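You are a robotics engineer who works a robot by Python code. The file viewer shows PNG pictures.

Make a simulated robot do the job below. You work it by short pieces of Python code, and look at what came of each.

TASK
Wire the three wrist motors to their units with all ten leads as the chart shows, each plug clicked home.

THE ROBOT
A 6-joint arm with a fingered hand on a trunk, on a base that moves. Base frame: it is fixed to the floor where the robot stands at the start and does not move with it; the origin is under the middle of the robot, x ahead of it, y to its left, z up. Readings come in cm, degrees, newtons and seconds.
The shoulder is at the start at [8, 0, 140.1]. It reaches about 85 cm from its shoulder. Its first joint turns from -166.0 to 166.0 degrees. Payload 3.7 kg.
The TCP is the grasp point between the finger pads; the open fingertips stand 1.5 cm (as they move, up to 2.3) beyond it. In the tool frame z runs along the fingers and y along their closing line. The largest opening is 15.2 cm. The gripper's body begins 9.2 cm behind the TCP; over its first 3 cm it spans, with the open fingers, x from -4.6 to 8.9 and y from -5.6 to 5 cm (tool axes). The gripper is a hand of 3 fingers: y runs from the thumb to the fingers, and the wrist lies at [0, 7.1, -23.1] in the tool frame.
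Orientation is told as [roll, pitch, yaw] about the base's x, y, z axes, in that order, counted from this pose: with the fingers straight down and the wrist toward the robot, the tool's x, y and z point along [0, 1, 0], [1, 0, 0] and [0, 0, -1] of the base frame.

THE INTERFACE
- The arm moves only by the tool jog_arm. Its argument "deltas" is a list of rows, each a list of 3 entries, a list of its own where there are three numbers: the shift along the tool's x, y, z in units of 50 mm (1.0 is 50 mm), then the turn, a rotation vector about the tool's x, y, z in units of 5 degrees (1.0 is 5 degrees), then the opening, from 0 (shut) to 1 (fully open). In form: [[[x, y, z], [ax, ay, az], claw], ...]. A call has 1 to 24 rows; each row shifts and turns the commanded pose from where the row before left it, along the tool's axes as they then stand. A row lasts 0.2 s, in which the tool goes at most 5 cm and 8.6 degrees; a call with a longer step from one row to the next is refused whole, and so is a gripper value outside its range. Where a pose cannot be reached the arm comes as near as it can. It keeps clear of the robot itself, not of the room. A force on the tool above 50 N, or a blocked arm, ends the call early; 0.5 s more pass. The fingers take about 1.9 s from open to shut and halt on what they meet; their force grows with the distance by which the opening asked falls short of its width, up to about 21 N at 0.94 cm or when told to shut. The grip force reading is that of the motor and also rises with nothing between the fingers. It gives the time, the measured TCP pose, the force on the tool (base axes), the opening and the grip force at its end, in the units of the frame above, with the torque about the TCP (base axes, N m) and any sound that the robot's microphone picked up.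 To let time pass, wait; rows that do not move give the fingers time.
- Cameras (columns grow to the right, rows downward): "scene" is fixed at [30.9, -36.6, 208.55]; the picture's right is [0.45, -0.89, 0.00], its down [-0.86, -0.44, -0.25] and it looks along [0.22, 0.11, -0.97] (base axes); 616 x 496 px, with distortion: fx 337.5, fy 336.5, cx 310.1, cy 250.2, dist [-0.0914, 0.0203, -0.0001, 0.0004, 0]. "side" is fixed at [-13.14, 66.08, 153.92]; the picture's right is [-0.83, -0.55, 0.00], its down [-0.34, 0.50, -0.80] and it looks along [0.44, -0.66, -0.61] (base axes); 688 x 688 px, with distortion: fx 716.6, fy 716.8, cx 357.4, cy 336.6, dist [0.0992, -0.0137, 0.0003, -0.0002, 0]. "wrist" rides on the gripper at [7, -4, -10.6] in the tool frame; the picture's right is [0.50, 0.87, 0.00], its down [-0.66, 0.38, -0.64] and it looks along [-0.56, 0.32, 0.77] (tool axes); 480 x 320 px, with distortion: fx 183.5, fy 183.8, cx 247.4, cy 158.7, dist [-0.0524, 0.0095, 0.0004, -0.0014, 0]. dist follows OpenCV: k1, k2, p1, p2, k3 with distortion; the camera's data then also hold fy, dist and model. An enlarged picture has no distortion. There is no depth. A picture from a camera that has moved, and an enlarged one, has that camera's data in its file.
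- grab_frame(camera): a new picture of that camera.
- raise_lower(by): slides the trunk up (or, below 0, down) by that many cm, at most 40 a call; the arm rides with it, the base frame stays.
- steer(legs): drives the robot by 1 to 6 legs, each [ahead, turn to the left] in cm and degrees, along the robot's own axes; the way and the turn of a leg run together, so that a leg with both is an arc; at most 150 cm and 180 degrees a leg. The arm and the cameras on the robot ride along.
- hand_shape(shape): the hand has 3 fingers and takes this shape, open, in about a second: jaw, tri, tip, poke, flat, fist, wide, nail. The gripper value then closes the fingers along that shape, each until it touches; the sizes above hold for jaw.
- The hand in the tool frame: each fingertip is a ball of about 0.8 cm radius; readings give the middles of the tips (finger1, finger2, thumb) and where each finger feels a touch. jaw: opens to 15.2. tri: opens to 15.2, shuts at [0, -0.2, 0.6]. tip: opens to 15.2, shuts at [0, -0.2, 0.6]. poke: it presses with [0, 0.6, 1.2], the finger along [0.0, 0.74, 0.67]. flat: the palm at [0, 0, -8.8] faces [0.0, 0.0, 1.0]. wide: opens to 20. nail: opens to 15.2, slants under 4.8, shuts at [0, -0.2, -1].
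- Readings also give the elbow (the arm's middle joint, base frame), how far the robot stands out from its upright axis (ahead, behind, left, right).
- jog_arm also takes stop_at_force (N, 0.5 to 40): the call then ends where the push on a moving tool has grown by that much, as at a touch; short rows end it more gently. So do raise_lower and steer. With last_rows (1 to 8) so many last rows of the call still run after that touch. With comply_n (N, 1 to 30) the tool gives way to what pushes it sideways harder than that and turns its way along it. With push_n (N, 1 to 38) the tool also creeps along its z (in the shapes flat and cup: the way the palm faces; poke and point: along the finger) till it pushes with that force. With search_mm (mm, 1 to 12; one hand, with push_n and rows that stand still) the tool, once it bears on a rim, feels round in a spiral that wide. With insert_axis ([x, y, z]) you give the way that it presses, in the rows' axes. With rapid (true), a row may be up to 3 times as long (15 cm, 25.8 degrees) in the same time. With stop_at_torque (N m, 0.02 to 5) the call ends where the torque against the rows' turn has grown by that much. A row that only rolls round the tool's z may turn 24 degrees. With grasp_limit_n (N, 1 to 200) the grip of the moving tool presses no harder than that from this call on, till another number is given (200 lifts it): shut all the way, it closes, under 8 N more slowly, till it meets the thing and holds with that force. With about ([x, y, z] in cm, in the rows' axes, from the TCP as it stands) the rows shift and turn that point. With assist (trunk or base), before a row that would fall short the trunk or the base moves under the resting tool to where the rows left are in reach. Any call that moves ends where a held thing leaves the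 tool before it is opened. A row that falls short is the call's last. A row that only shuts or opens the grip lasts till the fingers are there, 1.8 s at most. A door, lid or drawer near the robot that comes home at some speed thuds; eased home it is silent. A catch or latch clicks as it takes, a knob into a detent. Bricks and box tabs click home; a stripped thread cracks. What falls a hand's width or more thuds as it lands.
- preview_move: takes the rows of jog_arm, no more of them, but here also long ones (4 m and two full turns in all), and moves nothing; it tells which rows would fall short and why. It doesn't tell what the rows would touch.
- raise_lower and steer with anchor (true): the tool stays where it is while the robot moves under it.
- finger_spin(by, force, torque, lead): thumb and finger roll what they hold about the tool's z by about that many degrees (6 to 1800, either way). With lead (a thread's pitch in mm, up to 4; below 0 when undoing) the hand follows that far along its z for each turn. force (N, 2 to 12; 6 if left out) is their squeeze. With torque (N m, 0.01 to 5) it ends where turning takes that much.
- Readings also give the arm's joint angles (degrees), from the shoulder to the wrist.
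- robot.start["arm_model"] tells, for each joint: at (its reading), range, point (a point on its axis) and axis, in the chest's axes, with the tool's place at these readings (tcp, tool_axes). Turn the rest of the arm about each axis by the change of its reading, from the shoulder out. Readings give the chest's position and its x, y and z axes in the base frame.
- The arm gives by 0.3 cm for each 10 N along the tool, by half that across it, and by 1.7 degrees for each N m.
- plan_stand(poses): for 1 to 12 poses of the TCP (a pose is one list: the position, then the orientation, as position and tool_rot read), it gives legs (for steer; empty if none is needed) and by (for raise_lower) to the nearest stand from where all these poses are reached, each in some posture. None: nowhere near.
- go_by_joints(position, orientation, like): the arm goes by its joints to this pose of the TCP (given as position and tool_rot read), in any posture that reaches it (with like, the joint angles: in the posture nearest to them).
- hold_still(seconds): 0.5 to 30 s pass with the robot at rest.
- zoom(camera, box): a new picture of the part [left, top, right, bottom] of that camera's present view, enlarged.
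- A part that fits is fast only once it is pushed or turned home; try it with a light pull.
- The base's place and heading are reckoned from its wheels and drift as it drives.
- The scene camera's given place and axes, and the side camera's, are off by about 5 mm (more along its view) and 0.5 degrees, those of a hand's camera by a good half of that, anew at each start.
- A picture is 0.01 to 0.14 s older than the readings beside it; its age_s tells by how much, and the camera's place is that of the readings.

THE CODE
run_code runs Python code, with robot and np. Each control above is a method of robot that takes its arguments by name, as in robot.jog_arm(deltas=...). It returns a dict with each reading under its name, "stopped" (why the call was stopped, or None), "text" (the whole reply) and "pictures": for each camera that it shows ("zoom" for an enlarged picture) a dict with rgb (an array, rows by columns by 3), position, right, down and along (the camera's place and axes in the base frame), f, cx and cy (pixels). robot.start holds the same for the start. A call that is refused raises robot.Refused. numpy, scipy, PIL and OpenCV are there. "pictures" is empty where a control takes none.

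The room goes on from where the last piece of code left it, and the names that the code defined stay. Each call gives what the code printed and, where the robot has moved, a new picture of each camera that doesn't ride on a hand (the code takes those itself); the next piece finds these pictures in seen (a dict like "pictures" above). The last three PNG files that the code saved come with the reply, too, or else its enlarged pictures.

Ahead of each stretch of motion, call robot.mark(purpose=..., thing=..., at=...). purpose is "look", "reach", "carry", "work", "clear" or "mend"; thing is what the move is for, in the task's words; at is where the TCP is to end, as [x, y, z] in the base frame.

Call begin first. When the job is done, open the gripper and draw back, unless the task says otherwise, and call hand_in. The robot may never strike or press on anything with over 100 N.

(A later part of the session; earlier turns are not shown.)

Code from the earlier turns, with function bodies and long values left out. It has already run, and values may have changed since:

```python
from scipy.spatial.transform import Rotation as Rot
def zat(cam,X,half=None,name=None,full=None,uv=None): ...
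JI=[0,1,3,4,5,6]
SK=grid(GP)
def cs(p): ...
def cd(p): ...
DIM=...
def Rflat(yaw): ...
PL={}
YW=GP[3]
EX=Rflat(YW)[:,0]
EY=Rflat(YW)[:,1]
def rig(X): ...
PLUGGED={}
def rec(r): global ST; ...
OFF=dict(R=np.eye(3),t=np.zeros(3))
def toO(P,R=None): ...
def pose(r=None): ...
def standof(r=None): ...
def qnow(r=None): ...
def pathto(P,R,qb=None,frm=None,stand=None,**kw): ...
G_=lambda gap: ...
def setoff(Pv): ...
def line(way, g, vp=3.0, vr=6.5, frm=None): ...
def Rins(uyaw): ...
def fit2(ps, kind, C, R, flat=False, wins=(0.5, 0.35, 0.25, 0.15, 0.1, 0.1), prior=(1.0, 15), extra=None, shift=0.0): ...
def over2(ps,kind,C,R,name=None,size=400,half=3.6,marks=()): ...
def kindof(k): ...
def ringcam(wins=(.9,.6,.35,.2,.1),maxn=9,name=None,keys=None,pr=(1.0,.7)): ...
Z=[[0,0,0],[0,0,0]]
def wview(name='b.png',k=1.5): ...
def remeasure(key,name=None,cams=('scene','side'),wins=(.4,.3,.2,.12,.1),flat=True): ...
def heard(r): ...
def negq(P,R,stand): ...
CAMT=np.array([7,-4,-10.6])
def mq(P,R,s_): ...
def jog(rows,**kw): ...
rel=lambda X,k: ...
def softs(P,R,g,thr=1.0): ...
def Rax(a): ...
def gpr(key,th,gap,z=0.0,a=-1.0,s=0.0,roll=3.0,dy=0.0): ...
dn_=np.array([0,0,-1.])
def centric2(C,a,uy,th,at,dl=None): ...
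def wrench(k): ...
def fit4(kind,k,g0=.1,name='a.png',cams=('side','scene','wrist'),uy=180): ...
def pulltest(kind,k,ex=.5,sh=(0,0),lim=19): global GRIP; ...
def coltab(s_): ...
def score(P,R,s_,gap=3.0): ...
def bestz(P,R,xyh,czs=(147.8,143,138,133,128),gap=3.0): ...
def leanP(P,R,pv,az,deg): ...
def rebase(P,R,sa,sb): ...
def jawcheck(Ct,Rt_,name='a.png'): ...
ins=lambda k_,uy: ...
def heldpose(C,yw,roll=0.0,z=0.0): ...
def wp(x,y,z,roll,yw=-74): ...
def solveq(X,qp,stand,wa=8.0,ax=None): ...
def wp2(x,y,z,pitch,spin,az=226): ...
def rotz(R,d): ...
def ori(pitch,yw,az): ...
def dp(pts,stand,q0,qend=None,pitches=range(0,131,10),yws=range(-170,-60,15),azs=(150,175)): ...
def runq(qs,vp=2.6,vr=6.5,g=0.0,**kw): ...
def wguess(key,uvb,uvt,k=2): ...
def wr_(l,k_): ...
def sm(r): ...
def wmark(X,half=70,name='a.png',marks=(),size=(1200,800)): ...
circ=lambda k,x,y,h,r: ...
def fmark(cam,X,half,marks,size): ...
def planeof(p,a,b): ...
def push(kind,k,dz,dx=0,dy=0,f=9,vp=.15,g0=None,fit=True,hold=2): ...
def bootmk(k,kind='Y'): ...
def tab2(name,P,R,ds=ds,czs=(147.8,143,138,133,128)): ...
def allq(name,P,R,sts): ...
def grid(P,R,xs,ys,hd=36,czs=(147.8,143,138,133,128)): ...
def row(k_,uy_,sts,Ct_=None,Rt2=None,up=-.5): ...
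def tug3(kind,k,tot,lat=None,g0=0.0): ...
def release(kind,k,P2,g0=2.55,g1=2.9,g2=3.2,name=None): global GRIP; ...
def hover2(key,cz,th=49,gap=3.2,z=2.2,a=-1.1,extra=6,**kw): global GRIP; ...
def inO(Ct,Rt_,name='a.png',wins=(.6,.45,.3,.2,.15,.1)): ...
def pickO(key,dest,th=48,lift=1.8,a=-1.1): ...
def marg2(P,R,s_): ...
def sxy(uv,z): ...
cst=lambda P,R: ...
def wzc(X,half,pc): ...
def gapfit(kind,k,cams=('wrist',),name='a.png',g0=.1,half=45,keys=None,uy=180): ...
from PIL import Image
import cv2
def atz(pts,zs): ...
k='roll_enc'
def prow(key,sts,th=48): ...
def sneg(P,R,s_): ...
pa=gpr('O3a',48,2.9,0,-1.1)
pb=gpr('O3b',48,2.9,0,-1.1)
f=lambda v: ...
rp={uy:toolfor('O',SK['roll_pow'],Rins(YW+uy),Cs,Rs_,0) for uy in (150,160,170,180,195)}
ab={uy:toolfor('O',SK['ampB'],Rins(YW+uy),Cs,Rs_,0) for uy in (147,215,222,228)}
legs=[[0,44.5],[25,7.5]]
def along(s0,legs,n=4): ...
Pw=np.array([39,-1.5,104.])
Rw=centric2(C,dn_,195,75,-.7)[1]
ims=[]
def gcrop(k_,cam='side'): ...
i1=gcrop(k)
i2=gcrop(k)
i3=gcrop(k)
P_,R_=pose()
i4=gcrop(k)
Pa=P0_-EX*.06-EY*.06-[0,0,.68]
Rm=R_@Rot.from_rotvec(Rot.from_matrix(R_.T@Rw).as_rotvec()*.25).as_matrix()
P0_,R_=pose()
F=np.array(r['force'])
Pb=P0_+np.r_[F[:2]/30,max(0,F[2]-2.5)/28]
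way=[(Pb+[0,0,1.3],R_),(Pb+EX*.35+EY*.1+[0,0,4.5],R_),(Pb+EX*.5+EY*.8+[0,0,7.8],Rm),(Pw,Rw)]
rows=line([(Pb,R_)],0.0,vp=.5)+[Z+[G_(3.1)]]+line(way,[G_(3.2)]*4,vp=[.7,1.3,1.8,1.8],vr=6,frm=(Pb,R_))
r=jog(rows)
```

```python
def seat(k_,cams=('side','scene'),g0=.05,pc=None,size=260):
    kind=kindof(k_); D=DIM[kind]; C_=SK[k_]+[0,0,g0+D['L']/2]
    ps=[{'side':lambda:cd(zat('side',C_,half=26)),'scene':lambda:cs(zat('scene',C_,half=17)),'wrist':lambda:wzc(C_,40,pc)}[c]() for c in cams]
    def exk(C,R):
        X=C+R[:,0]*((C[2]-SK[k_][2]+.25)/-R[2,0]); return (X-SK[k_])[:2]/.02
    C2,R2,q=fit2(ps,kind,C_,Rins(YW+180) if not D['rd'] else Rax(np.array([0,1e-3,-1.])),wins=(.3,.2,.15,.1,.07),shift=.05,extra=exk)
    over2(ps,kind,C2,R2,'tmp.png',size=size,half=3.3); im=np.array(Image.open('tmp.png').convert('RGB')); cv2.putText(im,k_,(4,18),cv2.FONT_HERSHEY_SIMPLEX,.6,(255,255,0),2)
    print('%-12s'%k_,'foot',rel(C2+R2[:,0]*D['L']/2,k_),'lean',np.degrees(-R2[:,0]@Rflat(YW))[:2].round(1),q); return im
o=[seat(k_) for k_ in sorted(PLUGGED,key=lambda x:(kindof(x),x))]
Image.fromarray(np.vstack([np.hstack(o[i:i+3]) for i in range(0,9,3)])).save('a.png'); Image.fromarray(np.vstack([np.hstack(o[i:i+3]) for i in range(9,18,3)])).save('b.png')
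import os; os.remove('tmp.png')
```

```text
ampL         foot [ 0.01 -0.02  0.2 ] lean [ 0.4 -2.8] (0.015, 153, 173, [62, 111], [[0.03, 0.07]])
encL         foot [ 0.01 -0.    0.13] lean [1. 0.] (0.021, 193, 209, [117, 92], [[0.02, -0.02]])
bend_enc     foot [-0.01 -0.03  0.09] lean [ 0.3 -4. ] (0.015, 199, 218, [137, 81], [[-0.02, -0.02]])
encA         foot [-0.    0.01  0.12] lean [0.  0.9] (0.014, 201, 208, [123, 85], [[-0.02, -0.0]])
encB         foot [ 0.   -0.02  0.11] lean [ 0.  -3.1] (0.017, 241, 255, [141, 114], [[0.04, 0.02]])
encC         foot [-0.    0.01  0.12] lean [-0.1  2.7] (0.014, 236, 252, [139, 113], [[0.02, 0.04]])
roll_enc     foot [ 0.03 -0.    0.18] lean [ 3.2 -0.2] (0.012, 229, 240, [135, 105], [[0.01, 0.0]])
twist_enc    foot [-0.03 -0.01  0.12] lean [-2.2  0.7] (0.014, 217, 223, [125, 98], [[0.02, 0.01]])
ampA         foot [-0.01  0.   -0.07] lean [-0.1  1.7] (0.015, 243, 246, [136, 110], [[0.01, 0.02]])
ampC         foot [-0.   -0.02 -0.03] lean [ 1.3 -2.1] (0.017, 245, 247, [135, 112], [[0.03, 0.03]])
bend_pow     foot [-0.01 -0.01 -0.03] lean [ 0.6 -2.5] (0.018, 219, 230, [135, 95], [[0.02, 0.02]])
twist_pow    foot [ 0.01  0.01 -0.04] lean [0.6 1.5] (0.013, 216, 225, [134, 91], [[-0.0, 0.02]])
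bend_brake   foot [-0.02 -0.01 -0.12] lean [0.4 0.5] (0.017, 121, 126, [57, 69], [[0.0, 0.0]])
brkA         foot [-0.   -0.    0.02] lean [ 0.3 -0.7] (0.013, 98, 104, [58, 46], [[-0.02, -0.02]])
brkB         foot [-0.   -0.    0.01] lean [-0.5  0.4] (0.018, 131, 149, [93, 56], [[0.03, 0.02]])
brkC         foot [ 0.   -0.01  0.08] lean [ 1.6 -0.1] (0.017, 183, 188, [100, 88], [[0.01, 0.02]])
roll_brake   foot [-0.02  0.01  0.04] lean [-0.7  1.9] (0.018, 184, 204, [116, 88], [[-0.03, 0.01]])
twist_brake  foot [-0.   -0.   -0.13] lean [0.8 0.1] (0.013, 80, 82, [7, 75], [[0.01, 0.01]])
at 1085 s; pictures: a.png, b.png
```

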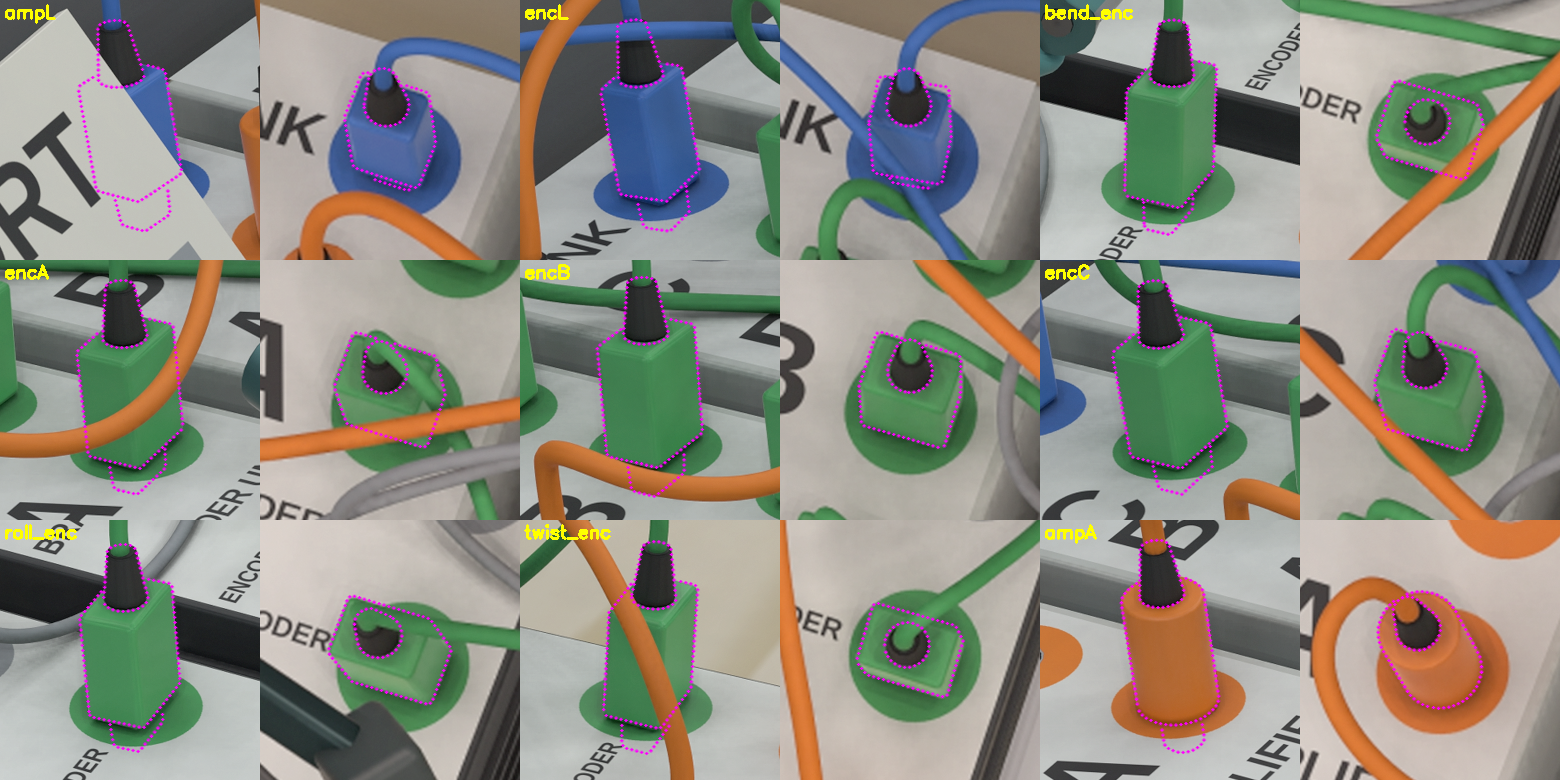

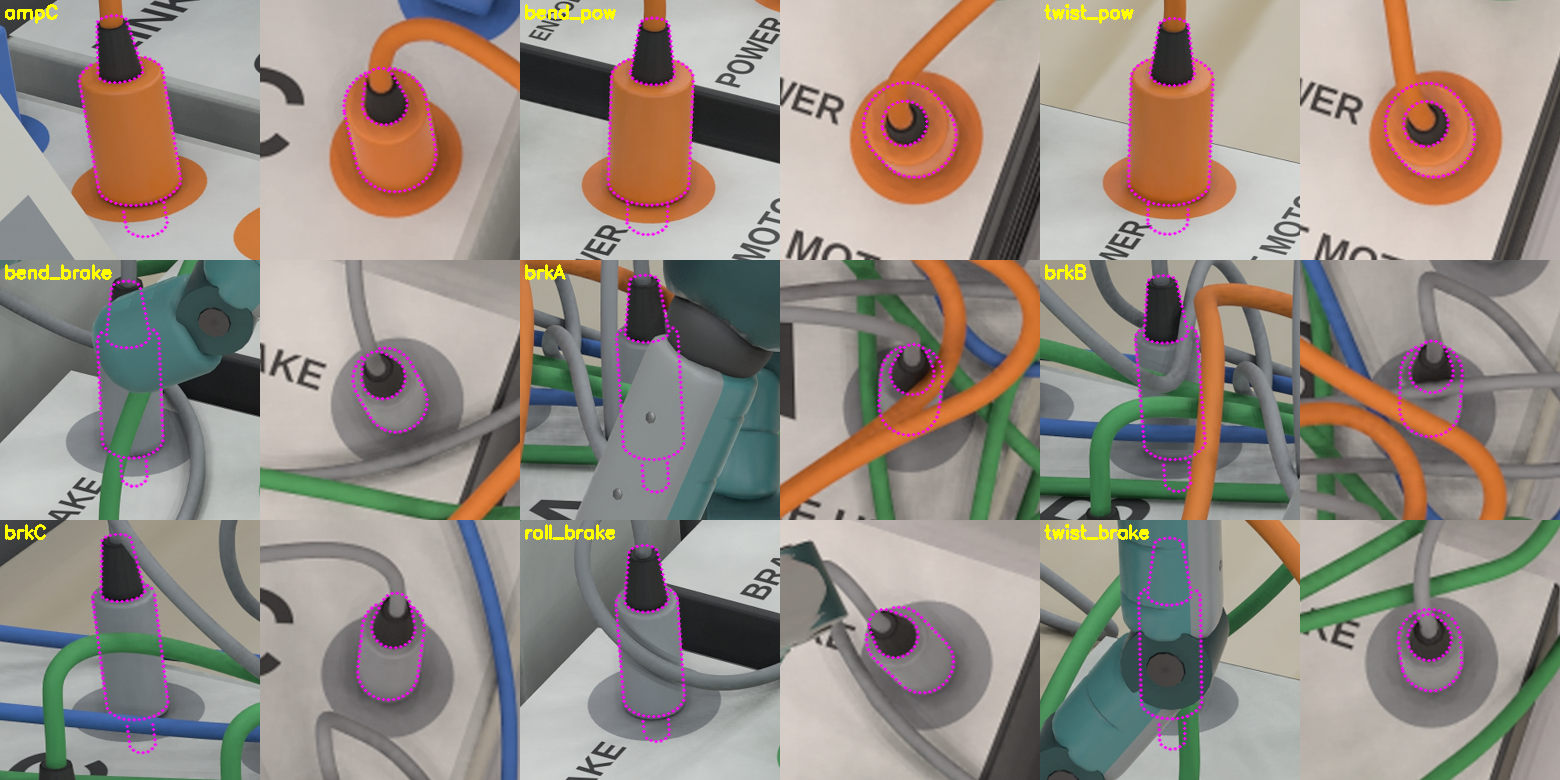

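```python
Pv,Rv,pc=ringcam(wins=(.3,.2,.1)); setoff(Pv)
Pg,Rg=centric2(SK[k]+[0,0,.15+DIM['G']['L']/2]+EY*.04-EX*.1,dn_,180.8,88,-.65)
Rm=Rg@Rot.from_rotvec(Rot.from_matrix(Rg.T@pose()[1]).as_rotvec()*.25).as_matrix()
robot.mark(purpose='mend',thing='green lead',at=toO(Pg).tolist())
r=jog(line([(Pg+EX*.5+EY*.8+[0,0,7.6],Rm),(Pg+EX*.35+EY*.15+[0,0,4.2],Rg),(Pg+EX*.05+[0,0,1.3],Rg),(Pg,Rg)],G_(3.2),vp=[1.8,1.6,1.2,.5],vr=6)); print(r['force'],r.get('touch'),heard(r))
Pv,Rv,pc=ringcam(wins=(.3,.2,.1)); setoff(Pv); P_,R_=pose(); t=rel(P_+np.array(ST['fingertips'])@R_.T,k); print(t.tolist(),t.mean(0))
sh_=np.array([-.16,-.02])-t.mean(0)[:2]; print(sh_)
if np.abs(sh_).max()<.4:
    GRIP=G_(.3); robot.mark(purpose='work',thing='green lead',at=toO(P_-[0,0,.3]).tolist())
    r=jog(line([(P_+EX*sh_[0]+EY*sh_[1],R_)],0.0,vp=1)+[Z+[0.0]]*3,grasp_limit_n=17); print('grip',wrench(k),r['finger_force'],r.get('touch'),heard(r))
    fit4('G',k,name='b.png',cams=('side','wrist'))
```

```text
rings {'roll_pow': 72, 'roll_enc': 55, 'roll_brake': 47, 'ampA': 56, 'ampB': 39, 'ampC': 56, 'ampL': 24} res 0.006 seen-read [-0. -0. -0.] rot [ 0.01 -0.22 -0.85]
[-0.1, -0.3, 0.3] None []
rings {'roll_pow': 59, 'roll_enc': 35, 'bend_brake': 43, 'roll_brake': 12, 'ampA': 23, 'ampB': 49, 'ampC': 48, 'ampL': 11} res 0.006 seen-read [ 0.09 -0.09  0.13] rot [ 0.02 -0.15 -0.74]
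[[-2.39, 0.04, 2.19], [1.1, 2.16, 2.47], [1.27, -2.07, 2.35]] [-0.01  0.04  2.34]
[-0.15 -0.06]
grip (array([ 0.2, -0.2,  0.2]), array([-0.,  1., -1.])) 13.6 [[0.42, 0.17, 0.65], [-1.54, 0.44, 0.63], [-0.33, -1.56, 0.55]] []
rings {'roll_pow': 72, 'roll_enc': 23, 'bend_brake': 39, 'roll_brake': 12, 'ampA': 26, 'ampB': 40, 'ampC': 48, 'ampL': 13} res 0.006 seen-read [ 0.05  0.13 -0.08] rot [ 0.04 -0.14 -0.81]
foot [0.03 0.01 0.16] lean [1.8 0.1] yaw -179.9 (0.017, 161, 200, [99, 101], [[-0.02, -0.0]])
tips [[-1.42, 0.02, 2.29], [0.82, 1.86, 2.3], [0.84, -1.83, 2.37]]
at 1089 s; pictures: scene, side, b.png
```

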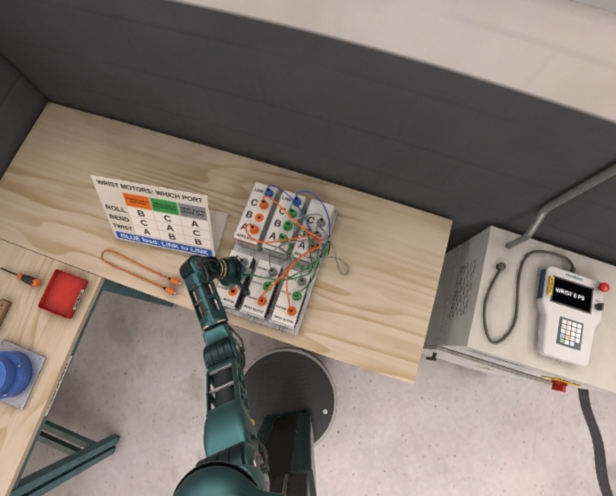

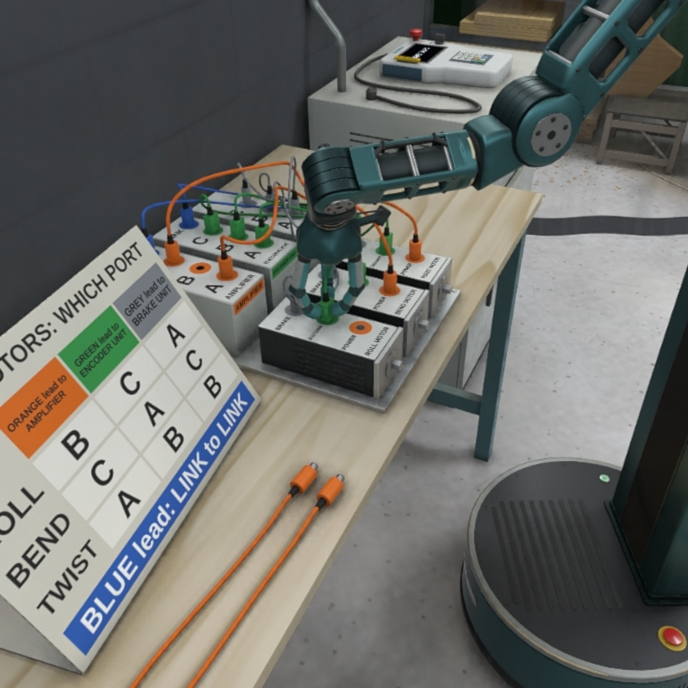

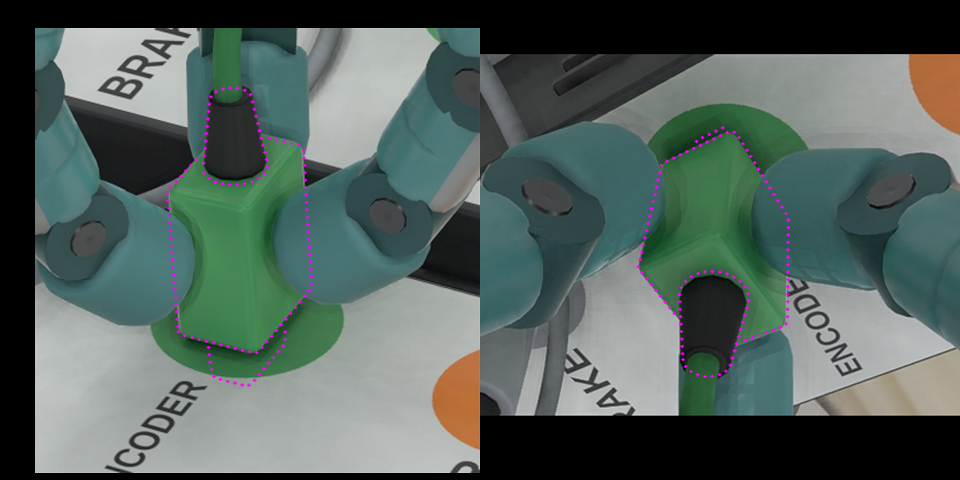

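```python
P_,R_=pose(); r=jog([Z+[0.0]]+line([(P_-EX*.2-EY*.07-[0,0,.45],R_)],0.0,vp=.14)+[Z+[0.0]]*2,stop_at_force=11); print('push',wrench(k),r['finger_force'],heard(r),pose()[0]-P_)
fit4('G',k,name='b.png',cams=('side','wrist'))
```

```text
push (array([ 0.6, -0.2,  4.5]), array([-0.,  2., -0.])) 17.5 [] [ 0.04  0.08 -0.23]
rings {'roll_pow': 72, 'roll_enc': 24, 'bend_brake': 38, 'ampA': 27, 'ampB': 40, 'ampC': 48, 'ampL': 21} res 0.006 seen-read [-0.09 -0.11  0.04] rot [-0.21 -0.18 -0.75]
foot [0.03 0.01 0.16] lean [ 2.4 -0.2] yaw -180.0 (0.018, 131, 179, [91, 88], [[-0.02, 0.0]])
tips [[-1.3, 0.04, 2.28], [0.62, 1.68, 2.24], [0.58, -1.64, 2.31]]
at 1090 s; pictures: scene, side, b.png
```

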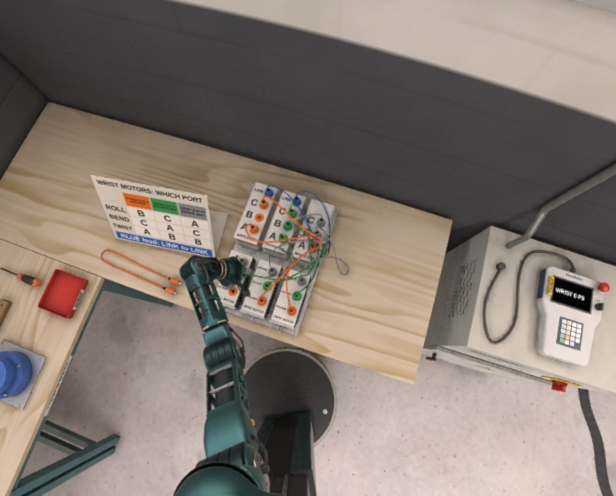

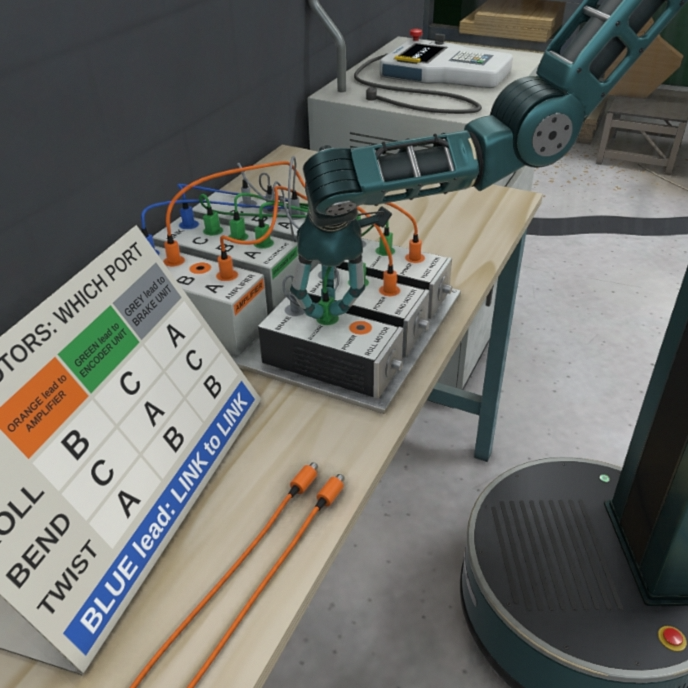

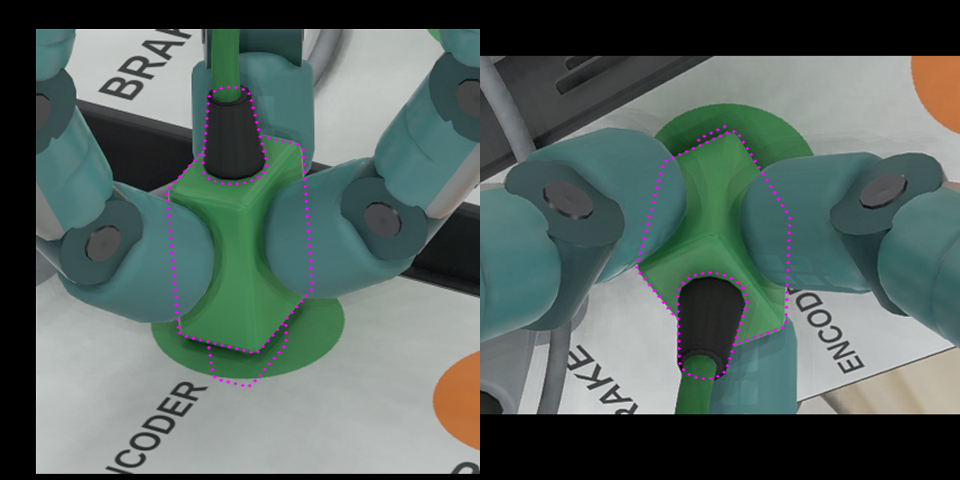

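```python
P_,R_=pose(); r=jog(line([(P_-EX*.17-EY*.1-[0,0,.6],R_)],0.0,vp=.13)+[Z+[0.0]]*2,stop_at_force=10); print('push',wrench(k),r['finger_force'],heard(r),pose()[0]-P_)
fit4('G',k,name='b.png',cams=('side','wrist'))
```

```text
push (array([ 1. ,  0.2, 10.4]), array([-3., -5.,  2.])) 16.6 [] [-0.11 -0.01 -0.02]
rings {'roll_pow': 72, 'roll_enc': 11, 'bend_brake': 41, 'roll_brake': 8, 'ampA': 27, 'ampB': 40, 'ampC': 48, 'ampL': 26} res 0.005 seen-read [ 0.01 -0.01 -0.14] rot [-0.13 -0.22 -0.75]
foot [0.02 0.   0.04] lean [ 0.6 -0.2] yaw -179.9 (0.015, 137, 183, [93, 90], [[-0.01, -0.01]])
tips [[-1.39, -0.09, 2.14], [0.52, 1.68, 2.09], [0.49, -1.64, 2.15]]
at 1092 s; pictures: scene, side, b.png
```

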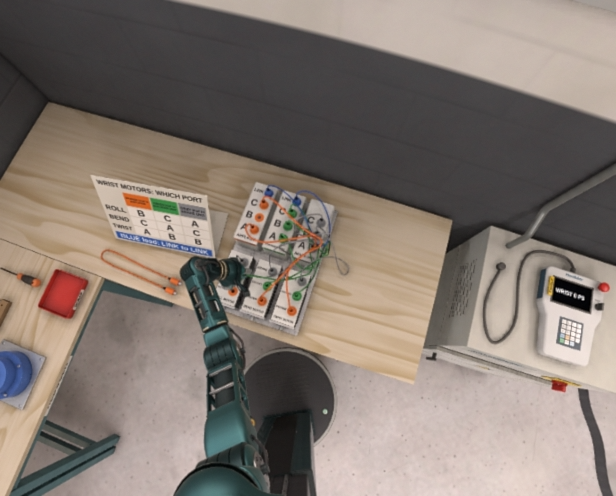

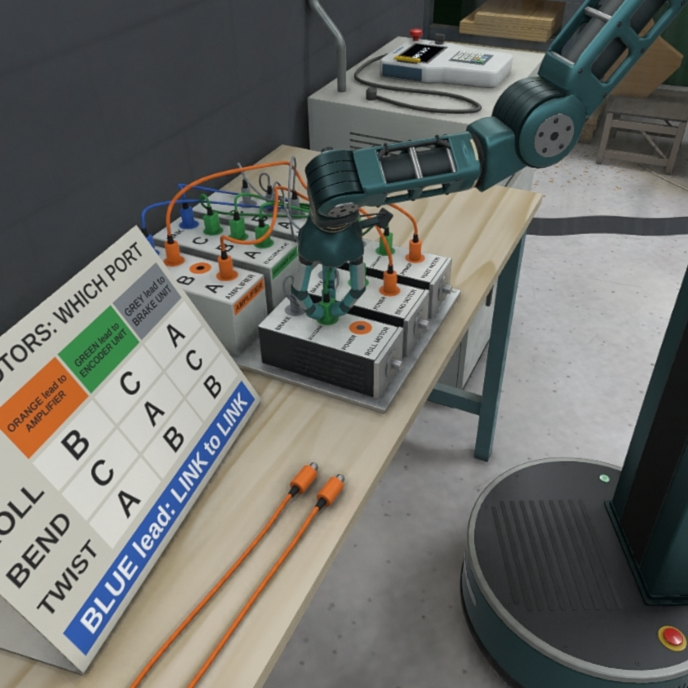

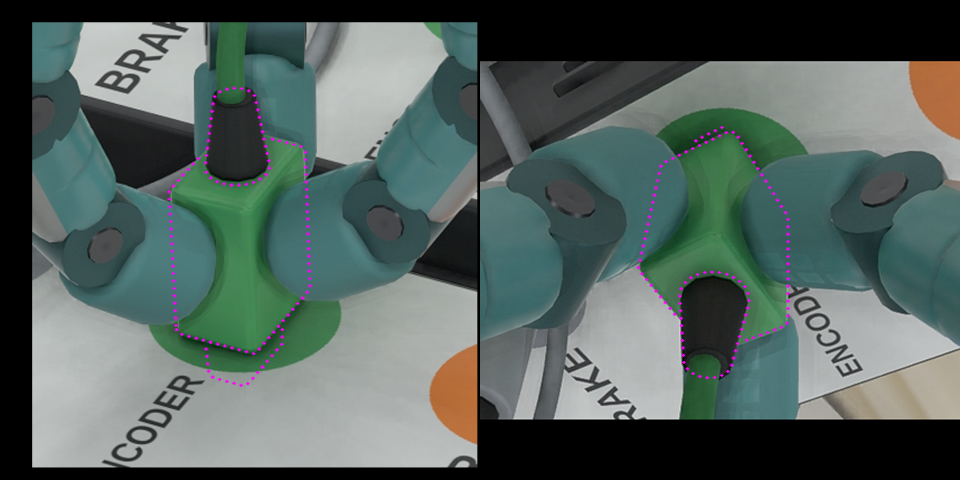

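```python
P0_,R_=pose(); Pb=P0_+EX*.12+[0,0,.27]
Rm=R_@Rot.from_rotvec(Rot.from_matrix(R_.T@Rw).as_rotvec()*.25).as_matrix()
way=[(Pb+EX*.2+[0,0,1.3],R_),(Pb+EX*.6+EY*.15+[0,0,4.7],R_),(Pb+EX*.8+EY*.8+[0,0,8],Rm),(Pw,Rw)]
robot.mark(purpose='clear',thing='green lead',at=toO(Pw).tolist())
rows=line([(Pb,R_)],0.0,vp=.5)+[Z+[G_(3.2)]]+line(way,[G_(3.2)]*4,vp=[.7,1.3,1.8,1.8],vr=6,frm=(Pb,R_))
r=jog(rows); GRIP=G_(3.2); print(r['force'],heard(r),r.get('touch'),pose()[0]-Pw)
fit4('G','roll_enc',name='b.png'); Image.fromarray(np.hstack([ims[0],gcrop(k),gcrop('bend_enc')])).save('a.png')
```

```text
[-0.4, 0.5, 0.3] [] None [-0.15 -0.02 -0.77]
rings {'roll_pow': 72, 'roll_enc': 57, 'roll_brake': 47, 'ampA': 56, 'ampB': 36, 'ampC': 56, 'ampL': 24} res 0.006 seen-read [ 0.02 -0.05  0.09] rot [ 0.02 -0.18 -0.91]
foot [ 0.01 -0.    0.06] lean [ 0.8 -0.1] yaw -179.0 (0.014, 316, 370, [135, 103, 132], [[0.03, 0.01], [-0.02, 0.01]])
tips [[-1.88, 2.47, 11.72], [0.92, 5.37, 12.64], [2.05, 1.31, 12.68]]
at 1096 s; pictures: scene, side, b.png, a.png
```

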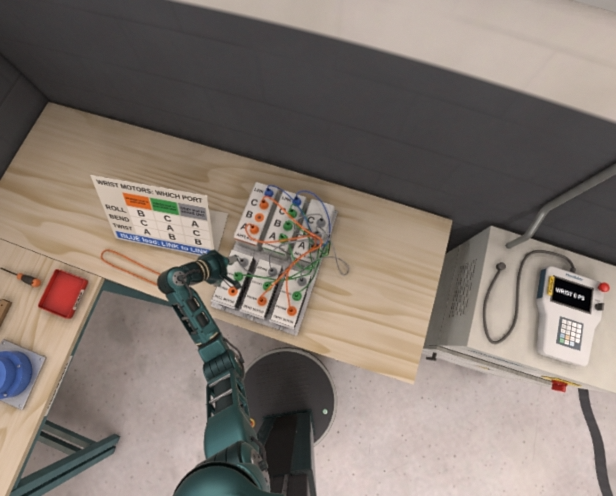

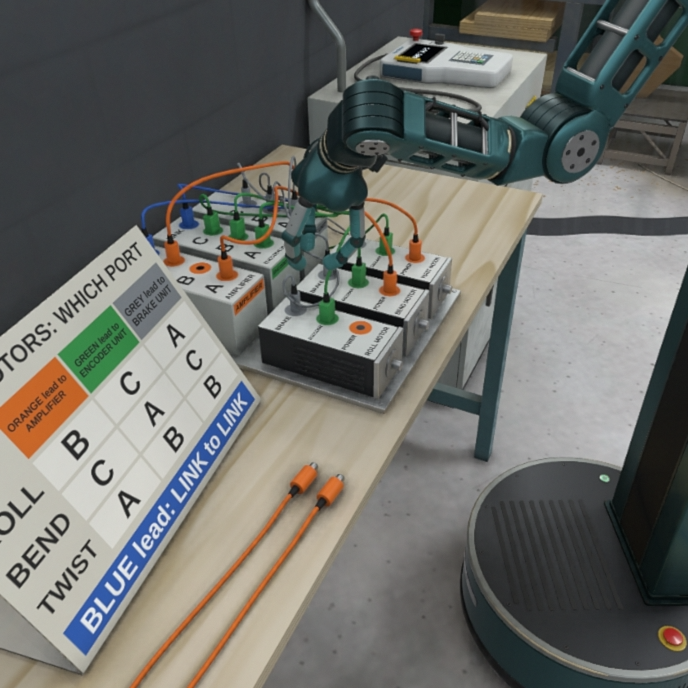

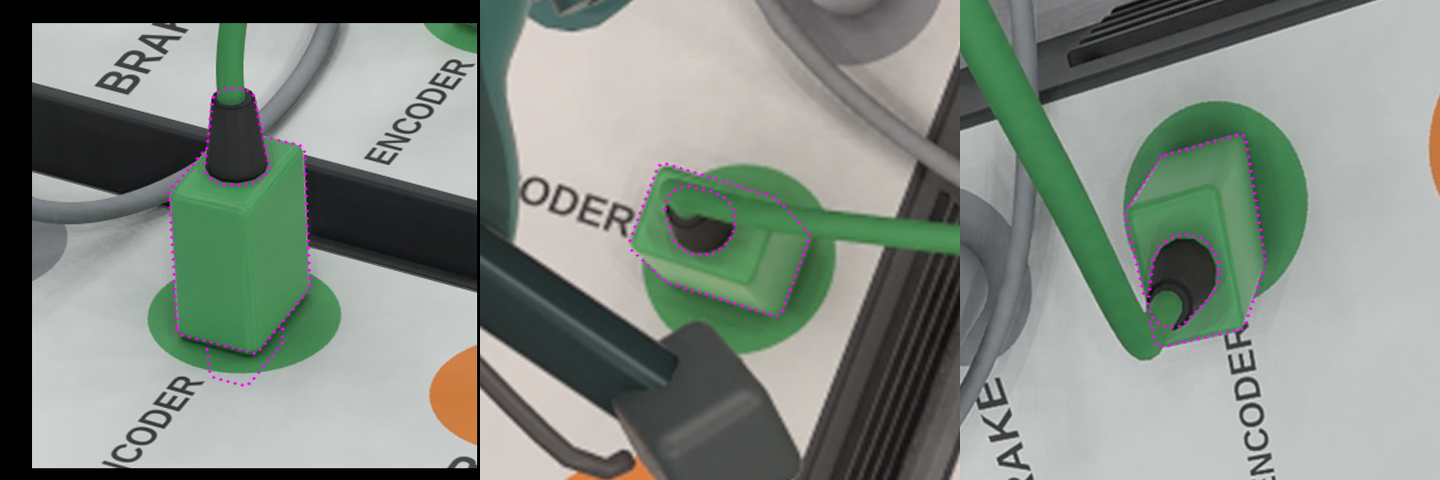

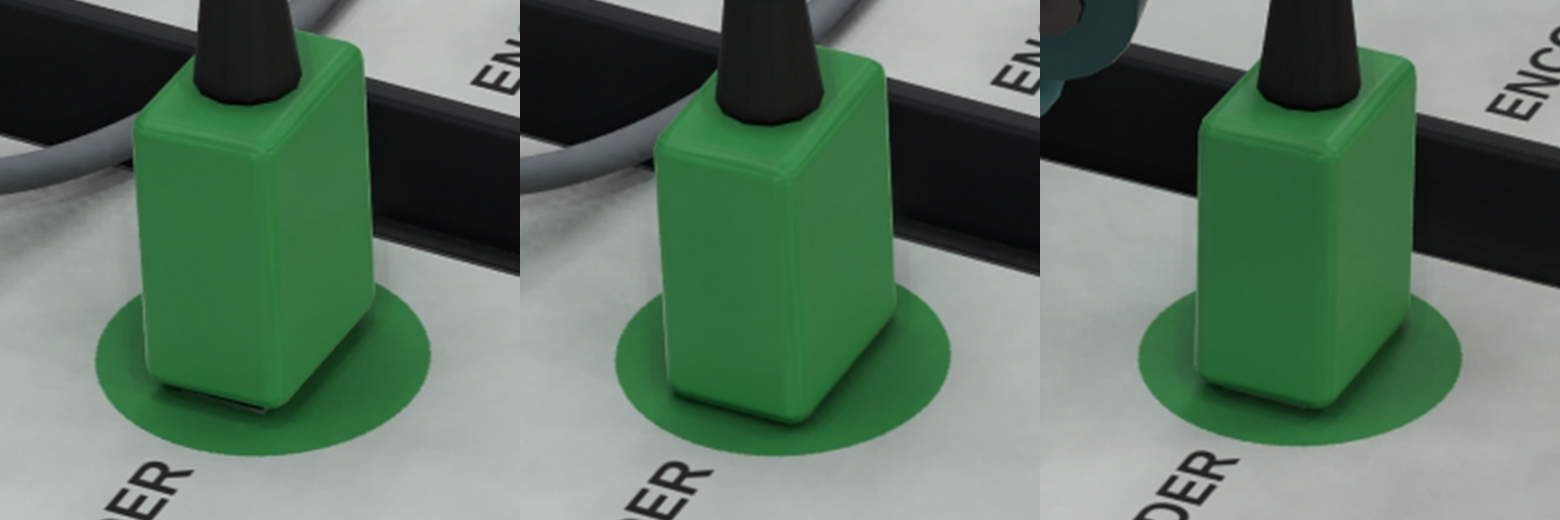

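```python
P_,R_=pose(); ss=along(standof(),legs); print(np.round(ss[-1],1),[mq(P_,R_,s_) for s_ in ss],softs(P_,R_,3.2,4)[0])
robot.mark(purpose='reach',thing='orange lead',at=toO(PL['O3a'][1]+[0,0,1]).tolist())
r=rec(robot.steer(legs=legs,anchor=True)); print(r['stopped'],r['force'],pose()[0]-P_,standof(),qnow())
Pv,Rv,pc=ringcam(name='b.png')
```

```text
[  0.4 -16.   88.2 147.4] [' 16/ 25/19', ' 17/ 25/19', ' 19/ 25/19', ' 20/ 26/20', ' 22/ 26/20', ' 22/ 26/20', ' 23/ 25/20', ' 27/ 25/20', ' 26/ 25/20'] {}
None [-0.4, 0.0, 0.1] [-0.09  0.24 -0.07] (np.float64(0.024443123309459303), np.float64(-15.846128336991818), 89.05461089553557, np.float64(147.50959214494264)) [  72.4    2.5    0.   120.3  -29.2  -83.1 -129.8]
rings {'roll_pow': 72, 'roll_enc': 58, 'roll_brake': 46, 'ampA': 56, 'ampB': 36, 'ampC': 56, 'ampL': 24} res 0.006 seen-read [ 0.26 -0.13 -0.03] rot [-0.01 -0.04 -1.09]
at 1108 s; pictures: scene, side, b.png
```

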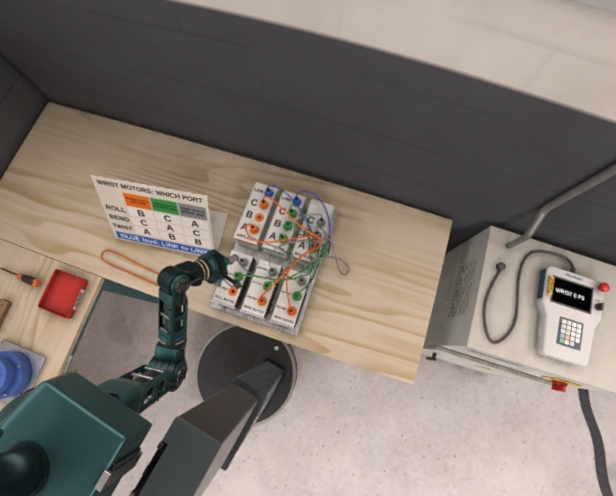

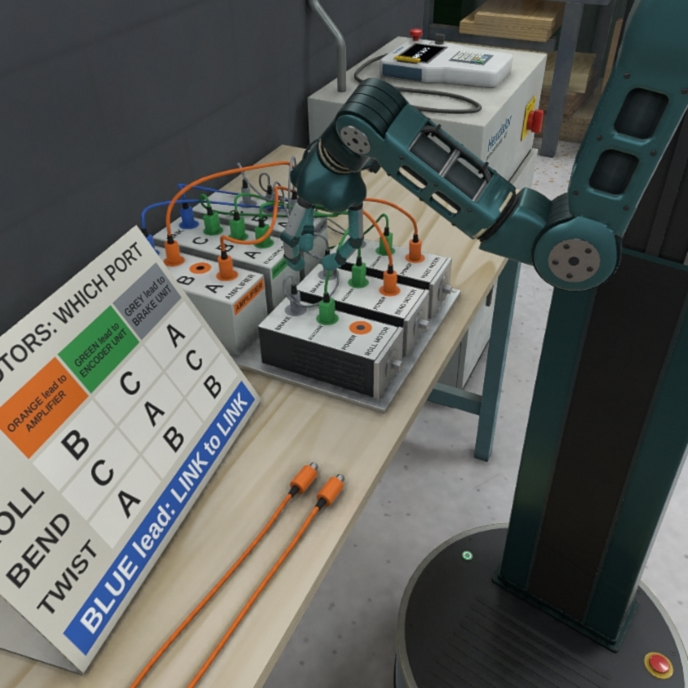

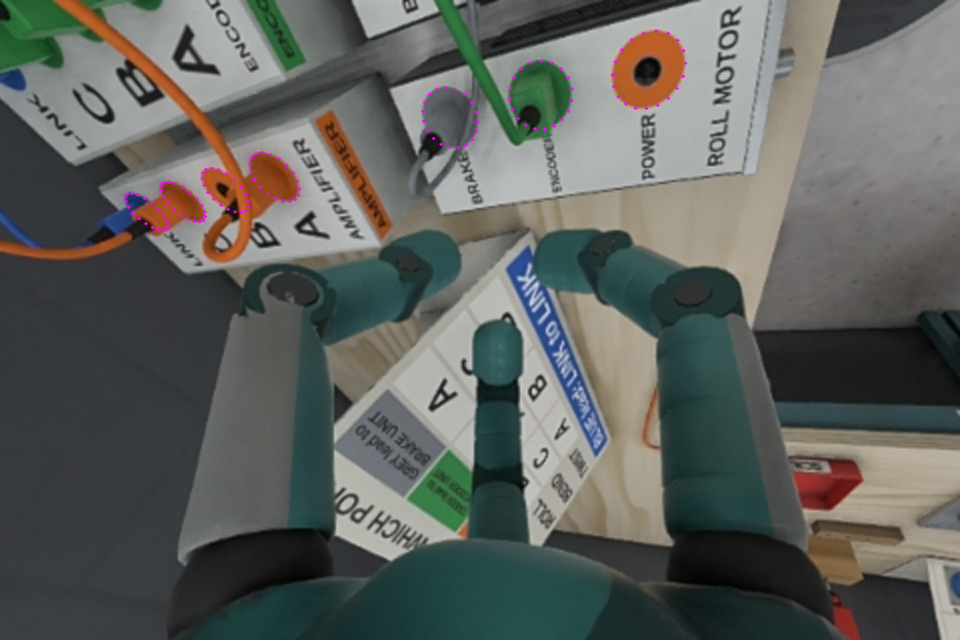

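```python
OFF['R']=Rflat(-.95)@OFF['R']; setoff(Pv); Pv,Rv,pc=ringcam(wins=(.5,.3,.2,.1)); setoff(Pv); print(standof())
remeasure('O3a','a.png',cams=('side',),wins=(.4,.3,.2,.1)) if False else None
s_=standof()
for cz in (143,141,139.5):
    s2=(*s_[:3],cz); print(cz,'pick',f(sneg(*pa,s2)),f(sneg(*pb,s2)),'roll',[f(sneg(*p,s2)) for p in rp.values()],'amp',[f(sneg(*p,s2)) for p in ab.values()])
cz=141; DZ=s_[3]-cz; Pg,Rg=gpr('O3a',49,3.2,2.2,-1.1)
Ps,Rs,Q=pathto(Pg+[0,0,DZ],Rg,qb=negq(Pg+[0,0,DZ],Rg,s_),gap=3.2,extra=6,hm=2.6)
print(np.c_[Ps,Ps+Rs@CAMT,Q[:,JI]].round().astype(int))
print([softs(P,R,3.2,2.0) for P,R in list(zip(Ps,Rs))[::2]])
```

```text
rings {'roll_pow': 72, 'roll_enc': 58, 'roll_brake': 49, 'ampA': 56, 'ampB': 36, 'ampC': 56, 'ampL': 24} res 0.006 seen-read [0. 0. 0.] rot [-0.01 -0.03 -0.14]
(np.float64(0.048219682333362046), np.float64(-15.336553299857552), 88.10461089553556, np.float64(147.4811909179504))
143 pick  26  12 roll ['  8', ' 18', ' 20', ' 15', ' 23'] amp ['  -', ' 23', '  7', '  -']
141 pick  21  21 roll ['  7', ' 17', ' 21', ' 16', ' 19'] amp [' 11', ' 23', '  8', '  -']
139.5 pick  18  17 roll ['  5', ' 15', ' 22', ' 17', ' 16'] amp [' 11', ' 23', '  9', '  -']
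rows 15 len 28 arm clr 23.3 hand clr 6.4 margin 17.0 zmax 103 q [  72.    3.    0.  120.  -29.  -83. -130.] [  18.   25.    0.   57.  -44.  -90. -155.]
[[  39   -1  103   36  -10  112   72    3  120  -29  -83 -130]
 [  39   -1  103   36   -9  113   70    3  119  -30  -84 -131]
 [  39    1  103   37   -7  113   66    5  117  -33  -85 -134]
 [  38    3  102   37   -5  113   62    6  114  -35  -86 -137]
 [  37    4  101   37   -2  113   58    8  111  -37  -88 -140]
 [  36    6  101   37    0  113   54    9  107  -39  -89 -142]
 [  35    7  100   37    3  112   49   10  104  -40  -90 -144]
 [  33    9   99   37    5  111   45   11   99  -41  -91 -146]
 [  32   10   98   36    8  110   42   13   95  -43  -91 -147]
 [  31   12   97   36   10  110   38   14   90  -43  -92 -149]
 [  29   13   96   35   13  109   34   16   84  -44  -92 -150]
 [  28   14   96   34   16  108   30   18   79  -44  -92 -152]
 [  27   16   95   33   18  107   26   20   73  -44  -92 -153]
 [  25   17   94   31   21  105   23   22   66  -44  -91 -154]
 [  23   18   94   29   24  104   19   24   60  -44  -90 -155]
 [  23   19   93   29   24  104   18   25   57  -44  -90 -155]]
[({}, {}), ({}, {}), ({}, {}), ({}, {}), ({}, {}), ({}, {}), ({}, {}), ({}, {})]
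at 1108 s; pictures: 3805_zoom.png, 3806_zoom.png, 3807_zoom.png
```

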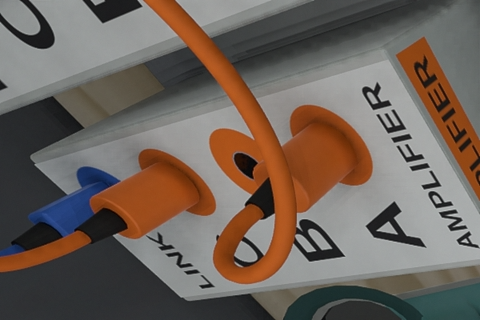

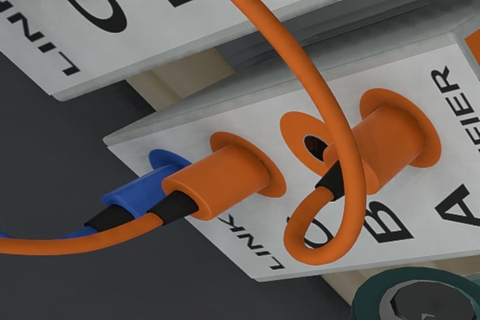

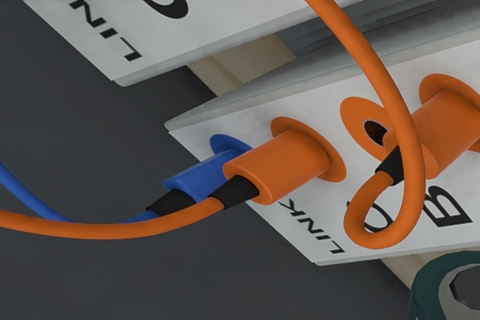

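```python
print(rig(PL['O3a'][1][None]),rig(PL['O3b'][1][None]))
hover2('O3a',141); wview('b.png',2)
```

```text
[[-12.65  35.57  83.4 ]] [[-8.68 35.24 83.4 ]]
rows 15 len 28 arm clr 23.3 hand clr 6.4 margin 17.0 zmax 103 q [  72.    3.    0.  120.  -29.  -83. -130.] [  18.   25.    0.   57.  -44.  -90. -155.]
[0.0, 1.0, 0.0] [ 0.04 -0.06  6.64]
None [1.4, 0.7, -0.2] [-0.05 -0.11  0.01] (np.float64(0.25901981009581876), np.float64(-15.290041944950048), 88.081696683798, np.float64(141.12119091795043)) [  17.6   24.5    0.    57.7  -43.6  -89.9 -155. ]
O3a moved [-0.04 -0.1   0.  ] yaw -85.8 -> -86.3 (0.007, 113, 119, [119], [])
[[1.33, -0.18, 6.01], [-1.04, -2.14, 3.24], [-1.13, 2.06, 3.44]]
at 1113 s; pictures: scene, side, a.png, b.png
```

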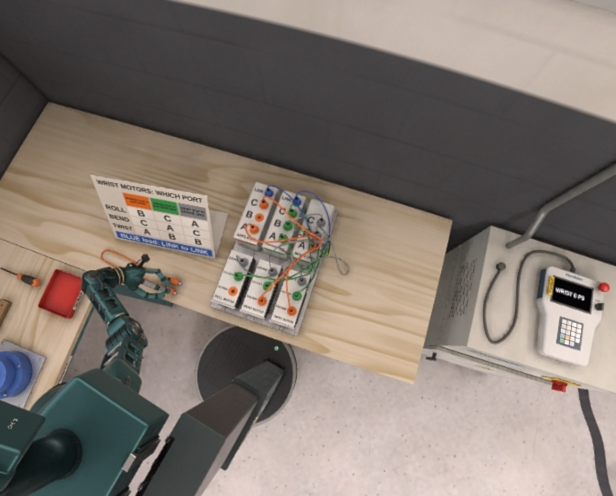

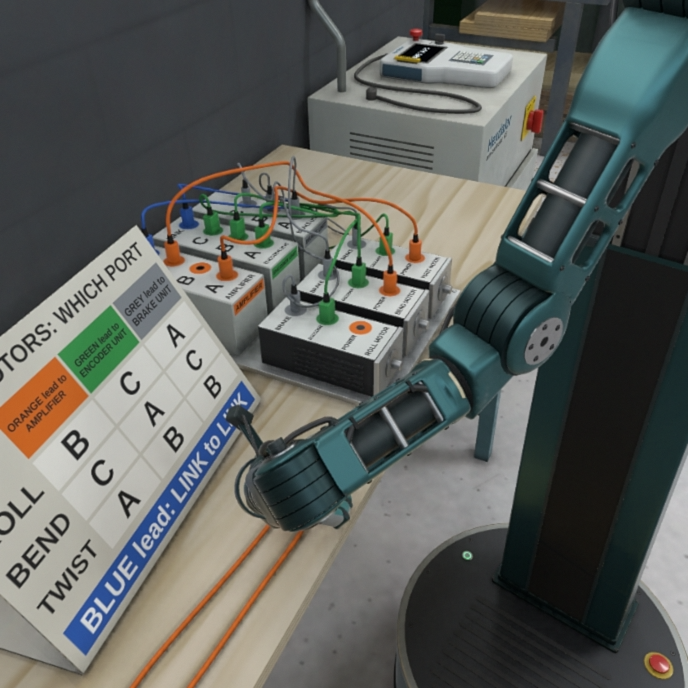

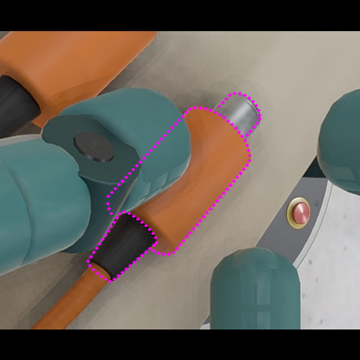

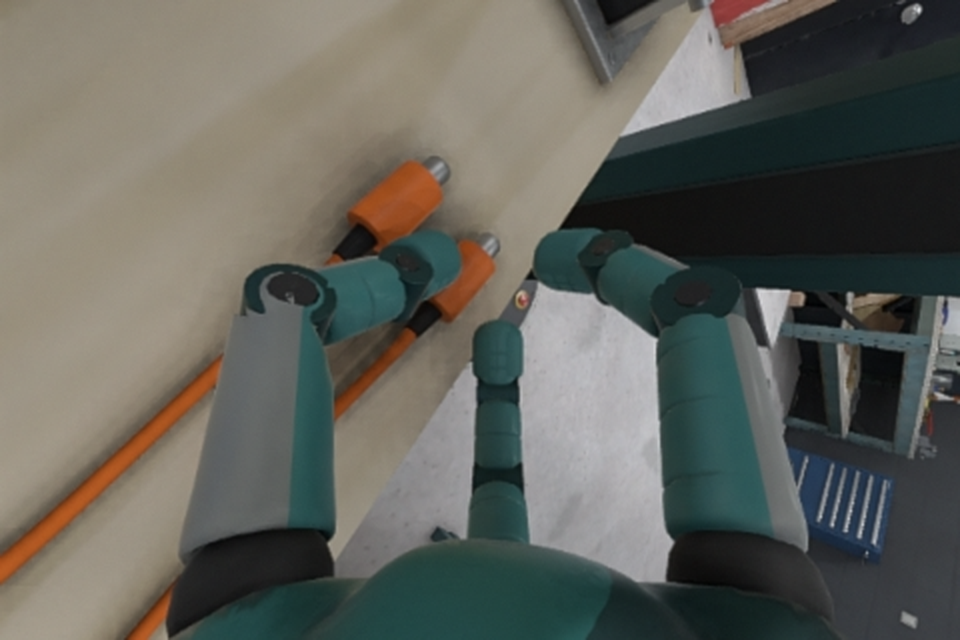

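```python
res=pickO('O3a','roll_pow'); print(res)
if res is not None: Ct,Rt_=res
wview('c.png',2)
```

```text
[-0.2, 0.1, 0.5] None
O3a moved [-0.01  0.05  0.  ] yaw -86.3 -> -86.0 (0.01, 126, 134, [134], [])
[[1.14, -0.11, 4.12], [-1.13, -1.98, 1.47], [-1.14, 1.99, 1.76]]
STOPPED: stopped in row 6: the force on the tool changed by as much as was aske
[[1.15, -0.22, 3.32], [-1.11, -2.14, 0.71], [-1.15, 1.84, 0.95]] [0.6, -0.4, 1.3] [None, [-2.59, 0.95, 1.06], None] 3.98
[[0.25, -0.09, 2.84], [-1.19, -1.64, 0.93], [-1.21, 1.58, 1.0]] [-0.43, 0.25, 4.35] [[0.9, 0.62, 1.23], [-1.3, 0.43, 0.5], [-0.26, -1.46, 0.47]] 2.33 12.1 3.22
[0.4, -0.8, -0.5] (1119.2, 3.22, np.float64(2.15), 2.42, 7.8, [True, True, True], [21.3, 18.4, 85.6], [[1.03, 0.61, 0.19], [-1.6, 0.91, 0.44], [-0.01, -1.89, 0.51]])
in hand [-0.2  -0.1   1.41] (0.007, 105, 110, [110], []) theta 53.6 side 0.7 roll 2.4 tips(a,s,u) [[-0.14, 0.08, 1.86], [-1.18, -1.59, 0.07], [-1.17, 1.63, -0.12]]
theta 53.6 side 0.7 roll -0.5 tips(a,s,u) [[-0.14, -0.02, 1.86], [-1.18, -1.59, -0.01], [-1.17, 1.63, -0.04]] [([0.22, -0.0, 1.01], 90), ([-1.07, -0.99, -0.0], 0), ([-1.18, 1.15, 0.03], 1)]
(array([-0.2 , -0.1 ,  1.41]), array([[ 0.51,  0.5 ,  0.7 ],
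       [ 0.31, -0.87,  0.39],
       [ 0.8 ,  0.02, -0.59]]))
at 1119 s; pictures: scene, side, b.png, a.png, c.png
```

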